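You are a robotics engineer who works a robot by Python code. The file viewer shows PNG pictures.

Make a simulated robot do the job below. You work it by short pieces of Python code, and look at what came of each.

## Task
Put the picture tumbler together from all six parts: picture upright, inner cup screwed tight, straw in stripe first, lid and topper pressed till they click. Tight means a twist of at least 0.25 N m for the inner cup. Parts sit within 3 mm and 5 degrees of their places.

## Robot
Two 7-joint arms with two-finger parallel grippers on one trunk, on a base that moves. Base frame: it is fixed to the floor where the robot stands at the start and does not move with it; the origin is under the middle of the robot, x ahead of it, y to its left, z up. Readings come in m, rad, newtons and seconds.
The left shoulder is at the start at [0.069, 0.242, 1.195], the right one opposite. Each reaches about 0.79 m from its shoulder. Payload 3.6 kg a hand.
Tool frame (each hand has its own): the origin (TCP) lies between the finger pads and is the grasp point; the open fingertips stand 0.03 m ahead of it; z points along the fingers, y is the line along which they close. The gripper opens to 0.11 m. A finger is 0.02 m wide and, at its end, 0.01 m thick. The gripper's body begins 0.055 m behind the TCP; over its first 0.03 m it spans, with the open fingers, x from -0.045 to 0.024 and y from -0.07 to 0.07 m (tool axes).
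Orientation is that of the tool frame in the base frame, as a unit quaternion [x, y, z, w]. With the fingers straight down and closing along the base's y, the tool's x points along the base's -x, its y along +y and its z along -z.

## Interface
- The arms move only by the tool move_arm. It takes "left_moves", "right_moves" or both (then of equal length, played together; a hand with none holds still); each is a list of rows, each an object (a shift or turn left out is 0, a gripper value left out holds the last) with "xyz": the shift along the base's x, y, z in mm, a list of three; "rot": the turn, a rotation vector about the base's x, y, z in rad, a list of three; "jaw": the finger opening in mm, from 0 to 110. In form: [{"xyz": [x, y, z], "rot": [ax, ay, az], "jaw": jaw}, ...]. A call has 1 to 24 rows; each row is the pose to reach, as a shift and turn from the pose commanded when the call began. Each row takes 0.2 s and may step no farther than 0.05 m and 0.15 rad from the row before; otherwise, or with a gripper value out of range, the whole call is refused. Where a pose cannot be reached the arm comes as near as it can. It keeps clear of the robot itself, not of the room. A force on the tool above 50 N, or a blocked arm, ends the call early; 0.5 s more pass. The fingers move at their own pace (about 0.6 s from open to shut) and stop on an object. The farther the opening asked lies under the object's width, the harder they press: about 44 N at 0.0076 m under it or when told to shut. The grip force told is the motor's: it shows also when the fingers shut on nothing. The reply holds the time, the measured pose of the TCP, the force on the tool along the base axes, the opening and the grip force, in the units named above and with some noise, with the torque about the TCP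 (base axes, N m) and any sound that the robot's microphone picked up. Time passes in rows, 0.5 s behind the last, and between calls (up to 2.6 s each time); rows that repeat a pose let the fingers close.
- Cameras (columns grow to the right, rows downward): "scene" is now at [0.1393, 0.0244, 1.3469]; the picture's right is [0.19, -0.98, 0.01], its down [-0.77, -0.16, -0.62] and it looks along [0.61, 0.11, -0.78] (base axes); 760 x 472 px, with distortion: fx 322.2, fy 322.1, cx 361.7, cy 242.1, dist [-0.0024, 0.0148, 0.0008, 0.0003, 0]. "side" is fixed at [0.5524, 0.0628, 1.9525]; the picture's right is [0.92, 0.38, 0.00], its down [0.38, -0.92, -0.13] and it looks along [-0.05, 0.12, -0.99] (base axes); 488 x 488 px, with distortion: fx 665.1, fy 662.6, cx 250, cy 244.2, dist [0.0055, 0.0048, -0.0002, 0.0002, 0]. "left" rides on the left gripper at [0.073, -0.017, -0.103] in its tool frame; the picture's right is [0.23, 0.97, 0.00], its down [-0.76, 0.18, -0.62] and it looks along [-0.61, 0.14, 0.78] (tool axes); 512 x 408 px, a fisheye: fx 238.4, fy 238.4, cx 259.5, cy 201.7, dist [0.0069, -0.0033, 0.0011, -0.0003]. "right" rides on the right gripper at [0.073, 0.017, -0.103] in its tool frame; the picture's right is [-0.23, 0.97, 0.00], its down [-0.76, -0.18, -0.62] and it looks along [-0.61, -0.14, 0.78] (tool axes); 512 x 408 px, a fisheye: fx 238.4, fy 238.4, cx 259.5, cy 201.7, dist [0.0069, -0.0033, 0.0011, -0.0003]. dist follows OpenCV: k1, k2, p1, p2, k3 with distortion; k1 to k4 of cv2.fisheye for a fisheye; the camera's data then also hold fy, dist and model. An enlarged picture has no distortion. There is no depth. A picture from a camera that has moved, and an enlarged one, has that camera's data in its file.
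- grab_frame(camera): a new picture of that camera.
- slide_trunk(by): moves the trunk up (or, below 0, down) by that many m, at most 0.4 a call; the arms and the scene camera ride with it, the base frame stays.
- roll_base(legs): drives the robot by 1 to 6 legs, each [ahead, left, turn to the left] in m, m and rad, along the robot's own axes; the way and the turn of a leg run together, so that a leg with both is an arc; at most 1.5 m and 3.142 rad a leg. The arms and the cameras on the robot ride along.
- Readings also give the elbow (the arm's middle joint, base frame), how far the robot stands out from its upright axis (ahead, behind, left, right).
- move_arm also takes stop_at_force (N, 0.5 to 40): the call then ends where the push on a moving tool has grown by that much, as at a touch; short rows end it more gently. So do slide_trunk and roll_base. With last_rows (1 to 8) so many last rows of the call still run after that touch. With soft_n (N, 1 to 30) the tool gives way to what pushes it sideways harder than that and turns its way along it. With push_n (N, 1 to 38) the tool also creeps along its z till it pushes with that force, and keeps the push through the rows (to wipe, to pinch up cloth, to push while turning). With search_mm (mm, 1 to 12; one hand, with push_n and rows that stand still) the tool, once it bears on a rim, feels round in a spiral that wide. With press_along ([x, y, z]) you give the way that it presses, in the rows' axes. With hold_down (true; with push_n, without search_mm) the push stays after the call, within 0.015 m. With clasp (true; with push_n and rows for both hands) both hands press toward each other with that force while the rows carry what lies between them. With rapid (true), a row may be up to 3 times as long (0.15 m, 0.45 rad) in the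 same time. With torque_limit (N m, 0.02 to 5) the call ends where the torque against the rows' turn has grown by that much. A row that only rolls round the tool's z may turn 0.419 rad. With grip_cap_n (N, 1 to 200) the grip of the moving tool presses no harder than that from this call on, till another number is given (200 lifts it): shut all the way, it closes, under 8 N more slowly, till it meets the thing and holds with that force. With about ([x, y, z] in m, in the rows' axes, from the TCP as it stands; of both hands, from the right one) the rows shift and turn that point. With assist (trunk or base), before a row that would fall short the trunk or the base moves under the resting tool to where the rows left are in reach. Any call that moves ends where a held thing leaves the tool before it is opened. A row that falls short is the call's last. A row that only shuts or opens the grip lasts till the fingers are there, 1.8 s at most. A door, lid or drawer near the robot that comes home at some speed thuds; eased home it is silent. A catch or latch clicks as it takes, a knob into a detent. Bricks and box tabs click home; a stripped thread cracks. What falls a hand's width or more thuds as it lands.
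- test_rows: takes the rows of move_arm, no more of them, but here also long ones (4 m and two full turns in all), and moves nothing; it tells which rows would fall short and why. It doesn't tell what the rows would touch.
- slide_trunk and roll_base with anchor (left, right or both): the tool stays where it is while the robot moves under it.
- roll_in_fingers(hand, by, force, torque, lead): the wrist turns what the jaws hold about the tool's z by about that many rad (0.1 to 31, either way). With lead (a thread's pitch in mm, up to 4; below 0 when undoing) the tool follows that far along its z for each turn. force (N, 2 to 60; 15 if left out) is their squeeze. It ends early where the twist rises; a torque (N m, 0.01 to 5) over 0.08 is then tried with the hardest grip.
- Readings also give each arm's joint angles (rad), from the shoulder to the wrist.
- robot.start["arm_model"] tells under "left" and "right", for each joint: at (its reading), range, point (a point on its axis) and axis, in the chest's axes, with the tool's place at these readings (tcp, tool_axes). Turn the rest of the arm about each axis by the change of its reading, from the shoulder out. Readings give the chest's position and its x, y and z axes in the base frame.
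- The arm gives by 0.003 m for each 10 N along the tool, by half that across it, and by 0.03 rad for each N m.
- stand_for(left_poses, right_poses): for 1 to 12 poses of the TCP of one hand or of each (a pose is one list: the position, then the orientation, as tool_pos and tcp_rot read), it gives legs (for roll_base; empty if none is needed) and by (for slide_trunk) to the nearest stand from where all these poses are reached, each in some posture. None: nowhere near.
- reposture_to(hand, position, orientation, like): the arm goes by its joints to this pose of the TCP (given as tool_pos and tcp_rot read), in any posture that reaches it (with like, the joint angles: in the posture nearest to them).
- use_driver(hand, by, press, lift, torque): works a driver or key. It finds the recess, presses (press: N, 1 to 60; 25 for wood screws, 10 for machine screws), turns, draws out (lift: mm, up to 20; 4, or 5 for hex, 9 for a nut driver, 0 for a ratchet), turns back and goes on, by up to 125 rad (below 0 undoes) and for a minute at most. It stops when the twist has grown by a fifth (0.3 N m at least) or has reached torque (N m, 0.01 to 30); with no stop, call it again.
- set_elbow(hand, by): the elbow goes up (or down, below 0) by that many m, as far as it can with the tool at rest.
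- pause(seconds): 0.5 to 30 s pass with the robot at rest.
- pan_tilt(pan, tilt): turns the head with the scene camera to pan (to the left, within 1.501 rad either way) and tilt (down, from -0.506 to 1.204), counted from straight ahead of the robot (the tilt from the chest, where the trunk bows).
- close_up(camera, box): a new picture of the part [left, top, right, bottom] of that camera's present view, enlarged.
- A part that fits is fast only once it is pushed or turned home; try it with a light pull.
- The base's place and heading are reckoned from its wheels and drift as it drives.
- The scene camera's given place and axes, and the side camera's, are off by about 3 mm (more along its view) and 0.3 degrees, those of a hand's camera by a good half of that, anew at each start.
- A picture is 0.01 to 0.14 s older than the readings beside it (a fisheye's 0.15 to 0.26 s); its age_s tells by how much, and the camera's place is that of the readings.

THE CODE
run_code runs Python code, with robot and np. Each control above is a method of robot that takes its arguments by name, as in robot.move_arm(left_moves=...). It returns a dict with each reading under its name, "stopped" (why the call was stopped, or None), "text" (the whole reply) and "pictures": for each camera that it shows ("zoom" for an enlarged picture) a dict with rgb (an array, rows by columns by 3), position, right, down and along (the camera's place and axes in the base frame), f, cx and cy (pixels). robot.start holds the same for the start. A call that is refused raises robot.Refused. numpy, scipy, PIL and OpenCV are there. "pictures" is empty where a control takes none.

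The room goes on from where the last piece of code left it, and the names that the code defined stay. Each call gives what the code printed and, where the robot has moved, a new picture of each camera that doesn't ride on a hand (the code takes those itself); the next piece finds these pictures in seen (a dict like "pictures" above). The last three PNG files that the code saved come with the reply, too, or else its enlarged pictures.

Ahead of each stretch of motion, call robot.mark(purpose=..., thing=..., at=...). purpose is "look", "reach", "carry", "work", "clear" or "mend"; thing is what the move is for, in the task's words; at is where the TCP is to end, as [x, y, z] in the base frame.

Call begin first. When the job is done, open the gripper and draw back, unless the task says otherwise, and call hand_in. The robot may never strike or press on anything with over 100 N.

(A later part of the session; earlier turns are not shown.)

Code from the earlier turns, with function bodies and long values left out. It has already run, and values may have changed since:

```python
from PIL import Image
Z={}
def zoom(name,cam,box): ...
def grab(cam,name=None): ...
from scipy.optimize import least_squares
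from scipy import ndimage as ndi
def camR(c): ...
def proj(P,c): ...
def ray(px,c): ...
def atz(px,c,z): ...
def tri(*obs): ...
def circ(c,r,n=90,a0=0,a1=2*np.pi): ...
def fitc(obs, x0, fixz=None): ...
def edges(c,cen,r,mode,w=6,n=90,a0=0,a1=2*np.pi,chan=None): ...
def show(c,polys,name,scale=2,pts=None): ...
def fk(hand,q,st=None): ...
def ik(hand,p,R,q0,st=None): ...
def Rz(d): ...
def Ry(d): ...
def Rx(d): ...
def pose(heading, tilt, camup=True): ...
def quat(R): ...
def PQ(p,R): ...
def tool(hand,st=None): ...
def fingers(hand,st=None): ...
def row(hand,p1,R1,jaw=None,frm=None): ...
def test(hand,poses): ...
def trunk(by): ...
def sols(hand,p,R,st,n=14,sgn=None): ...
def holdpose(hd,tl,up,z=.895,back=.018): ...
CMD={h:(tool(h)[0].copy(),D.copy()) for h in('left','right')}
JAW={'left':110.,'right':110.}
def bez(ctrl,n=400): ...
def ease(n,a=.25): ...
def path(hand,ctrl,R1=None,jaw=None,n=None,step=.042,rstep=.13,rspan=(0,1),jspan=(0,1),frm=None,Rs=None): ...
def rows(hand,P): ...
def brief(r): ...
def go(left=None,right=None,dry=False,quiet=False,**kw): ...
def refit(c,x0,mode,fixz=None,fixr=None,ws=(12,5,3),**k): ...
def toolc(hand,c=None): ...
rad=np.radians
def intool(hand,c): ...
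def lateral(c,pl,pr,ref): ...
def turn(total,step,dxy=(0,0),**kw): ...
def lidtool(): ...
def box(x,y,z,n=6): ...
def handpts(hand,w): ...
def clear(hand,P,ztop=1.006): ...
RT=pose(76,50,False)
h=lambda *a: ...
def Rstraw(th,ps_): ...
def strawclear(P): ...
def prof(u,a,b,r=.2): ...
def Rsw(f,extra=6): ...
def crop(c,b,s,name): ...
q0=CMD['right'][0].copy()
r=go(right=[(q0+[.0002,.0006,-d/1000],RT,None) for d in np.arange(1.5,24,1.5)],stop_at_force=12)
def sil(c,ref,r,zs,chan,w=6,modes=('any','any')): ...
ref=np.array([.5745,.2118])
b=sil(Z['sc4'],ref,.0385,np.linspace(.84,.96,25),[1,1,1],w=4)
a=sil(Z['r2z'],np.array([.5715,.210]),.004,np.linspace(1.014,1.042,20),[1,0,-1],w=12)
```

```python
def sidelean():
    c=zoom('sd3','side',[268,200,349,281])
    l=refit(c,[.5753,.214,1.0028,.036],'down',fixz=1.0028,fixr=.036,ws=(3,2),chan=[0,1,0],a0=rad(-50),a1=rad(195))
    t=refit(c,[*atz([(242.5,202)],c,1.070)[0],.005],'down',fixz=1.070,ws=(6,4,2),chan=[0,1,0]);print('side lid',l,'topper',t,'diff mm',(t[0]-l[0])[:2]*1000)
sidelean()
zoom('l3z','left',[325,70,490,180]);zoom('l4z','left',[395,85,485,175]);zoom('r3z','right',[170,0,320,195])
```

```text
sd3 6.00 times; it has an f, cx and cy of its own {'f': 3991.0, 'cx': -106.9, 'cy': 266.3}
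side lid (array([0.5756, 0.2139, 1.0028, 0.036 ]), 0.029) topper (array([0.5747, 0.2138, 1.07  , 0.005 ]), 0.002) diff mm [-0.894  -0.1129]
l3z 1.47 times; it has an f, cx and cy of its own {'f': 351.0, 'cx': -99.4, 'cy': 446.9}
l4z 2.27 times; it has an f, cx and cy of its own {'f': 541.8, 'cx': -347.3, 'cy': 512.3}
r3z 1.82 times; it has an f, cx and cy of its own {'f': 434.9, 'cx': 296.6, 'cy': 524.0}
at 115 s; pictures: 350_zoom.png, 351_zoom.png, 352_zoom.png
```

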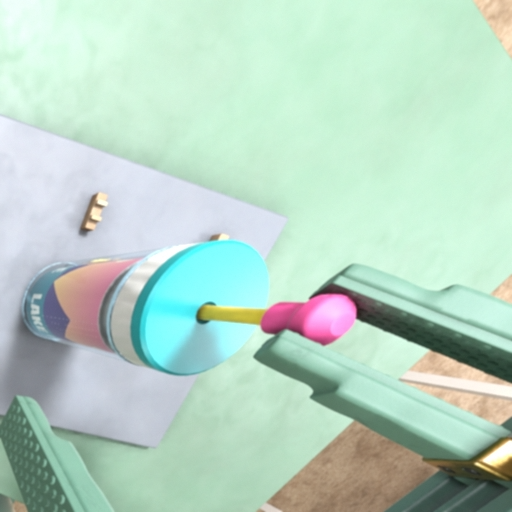

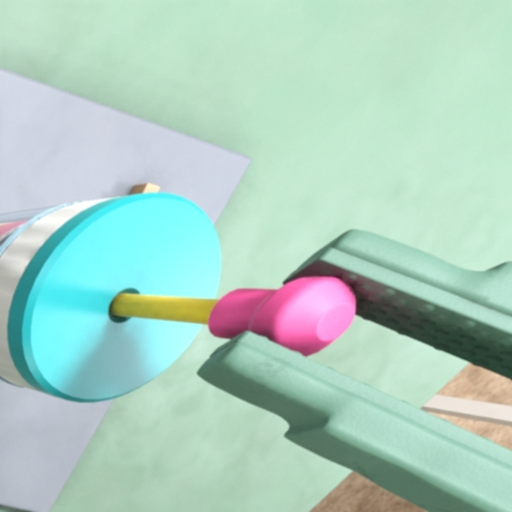

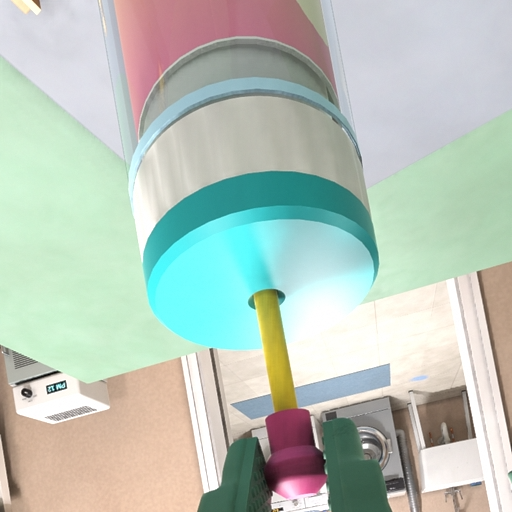

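```python
q0,Q0=CMD['right'];qe=q0+[-.05,-.16,.035]
JAW['right']=50
P=[(q0,Q0,50)]+path('right',[q0-Q0[:,2]*.06,qe],jaw=80)
if go(right=P,dry=True):
    robot.mark(purpose='clear',thing='topper',at=qe.tolist())
    r=go(right=P)
    sidelean();zoom('sc4','scene',[170,60,430,235]);zoom('sc3','scene',[212,62,362,156])
    print(sil(Z['sc3'],ref,.004,np.linspace(1.008,1.04,20),[1,0,-1],w=9)[:2])
```

```text
7 rows: every row is in reach
t 117.2 stopped: None
   left_tool_pos: [0.4805, 0.3784, 1.0993]
   left_tcp_rot: [0.99, 0.052, 0.128, -0.004]
   left_ft_force: [0.1, -0.4, -0.1]
   left_moment: [0.0, 0.0, -0.03]
   left_grip_width: 0.0958
   left_grip_force: 0.1
   left_joint angles: [2.042, 1.185, -1.267, 1.88, 2.532, -2.386, -1.445]
   right_tool_pos: [0.5192, 0.0362, 1.1129]
   right_tcp_rot: [-0.556, 0.717, 0.259, 0.332]
   right_ft_force: [-0.3, 0.3, 0.5]
   right_moment: [-0.02, 0.04, -0.03]
   right_grip_width: 0.0803
   right_grip_force: 0.1
   right_joint angles: [1.569, 0.337, -0.836, 1.752, -2.164, 1.642, 2.627]
   right joints allow a turn about the tool's z of: [0.698, -5.76]
   chest position: [0.0746, 0.0082, 1.1099]
sd3 6.00 times; it has an f, cx and cy of its own {'f': 3991.0, 'cx': -106.9, 'cy': 266.3}
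side lid (array([0.5756, 0.2139, 1.0028, 0.036 ]), 0.027) topper (array([0.5752, 0.2136, 1.07  , 0.005 ]), 0.022) diff mm [-0.3839 -0.2921]
sc4 2.70 times; it has an f, cx and cy of its own {'f': 869.5, 'cx': 546.2, 'cy': 491.7}
sc3 5.03 times; it has an f, cx and cy of its own {'f': 1619.2, 'cx': 755.3, 'cy': 905.8}
('offset at z=1: -0.05 mm, lean -0.34 deg, r 3.91', array([-0.4298,  0.9029]))
at 117 s; pictures: scene, side, 355_zoom.png, 356_zoom.png, 357_zoom.png
```

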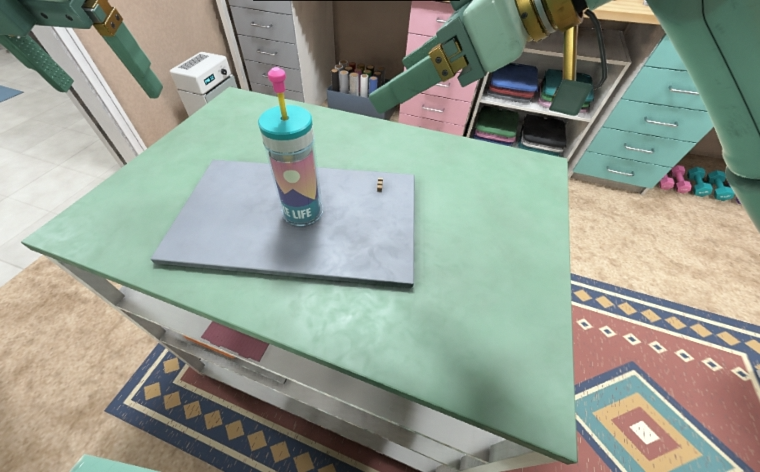

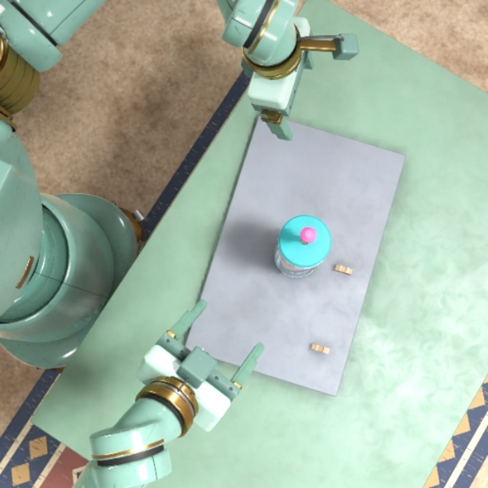

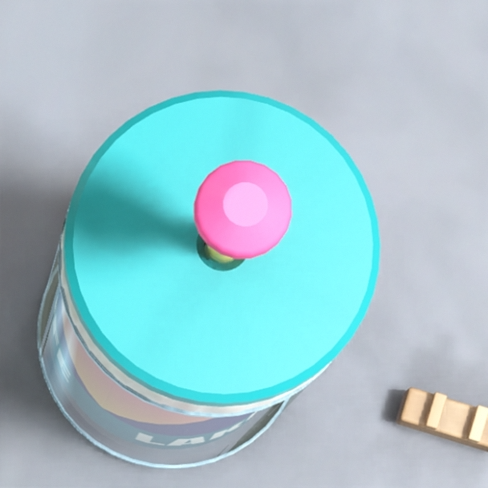

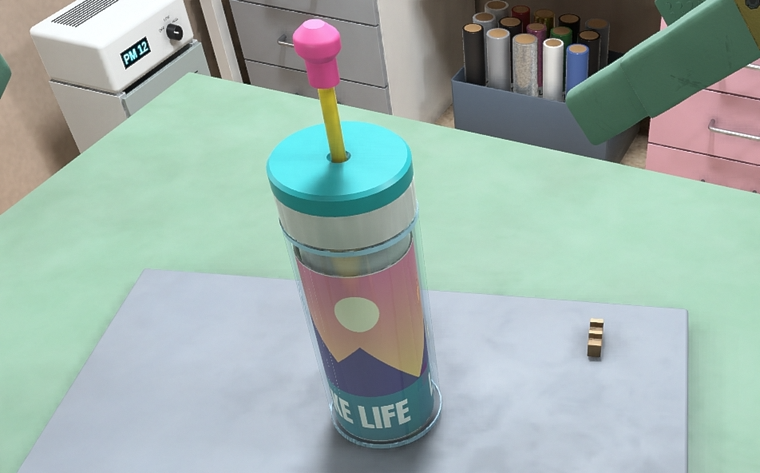

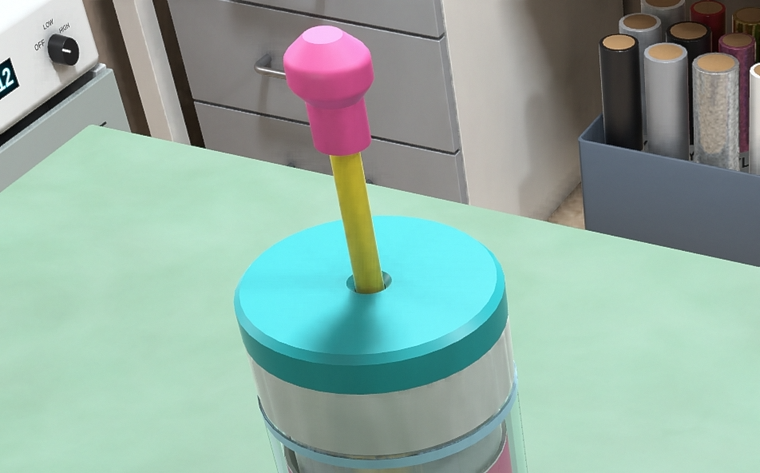

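Request:
hand_in()

```text
Handed in.
```

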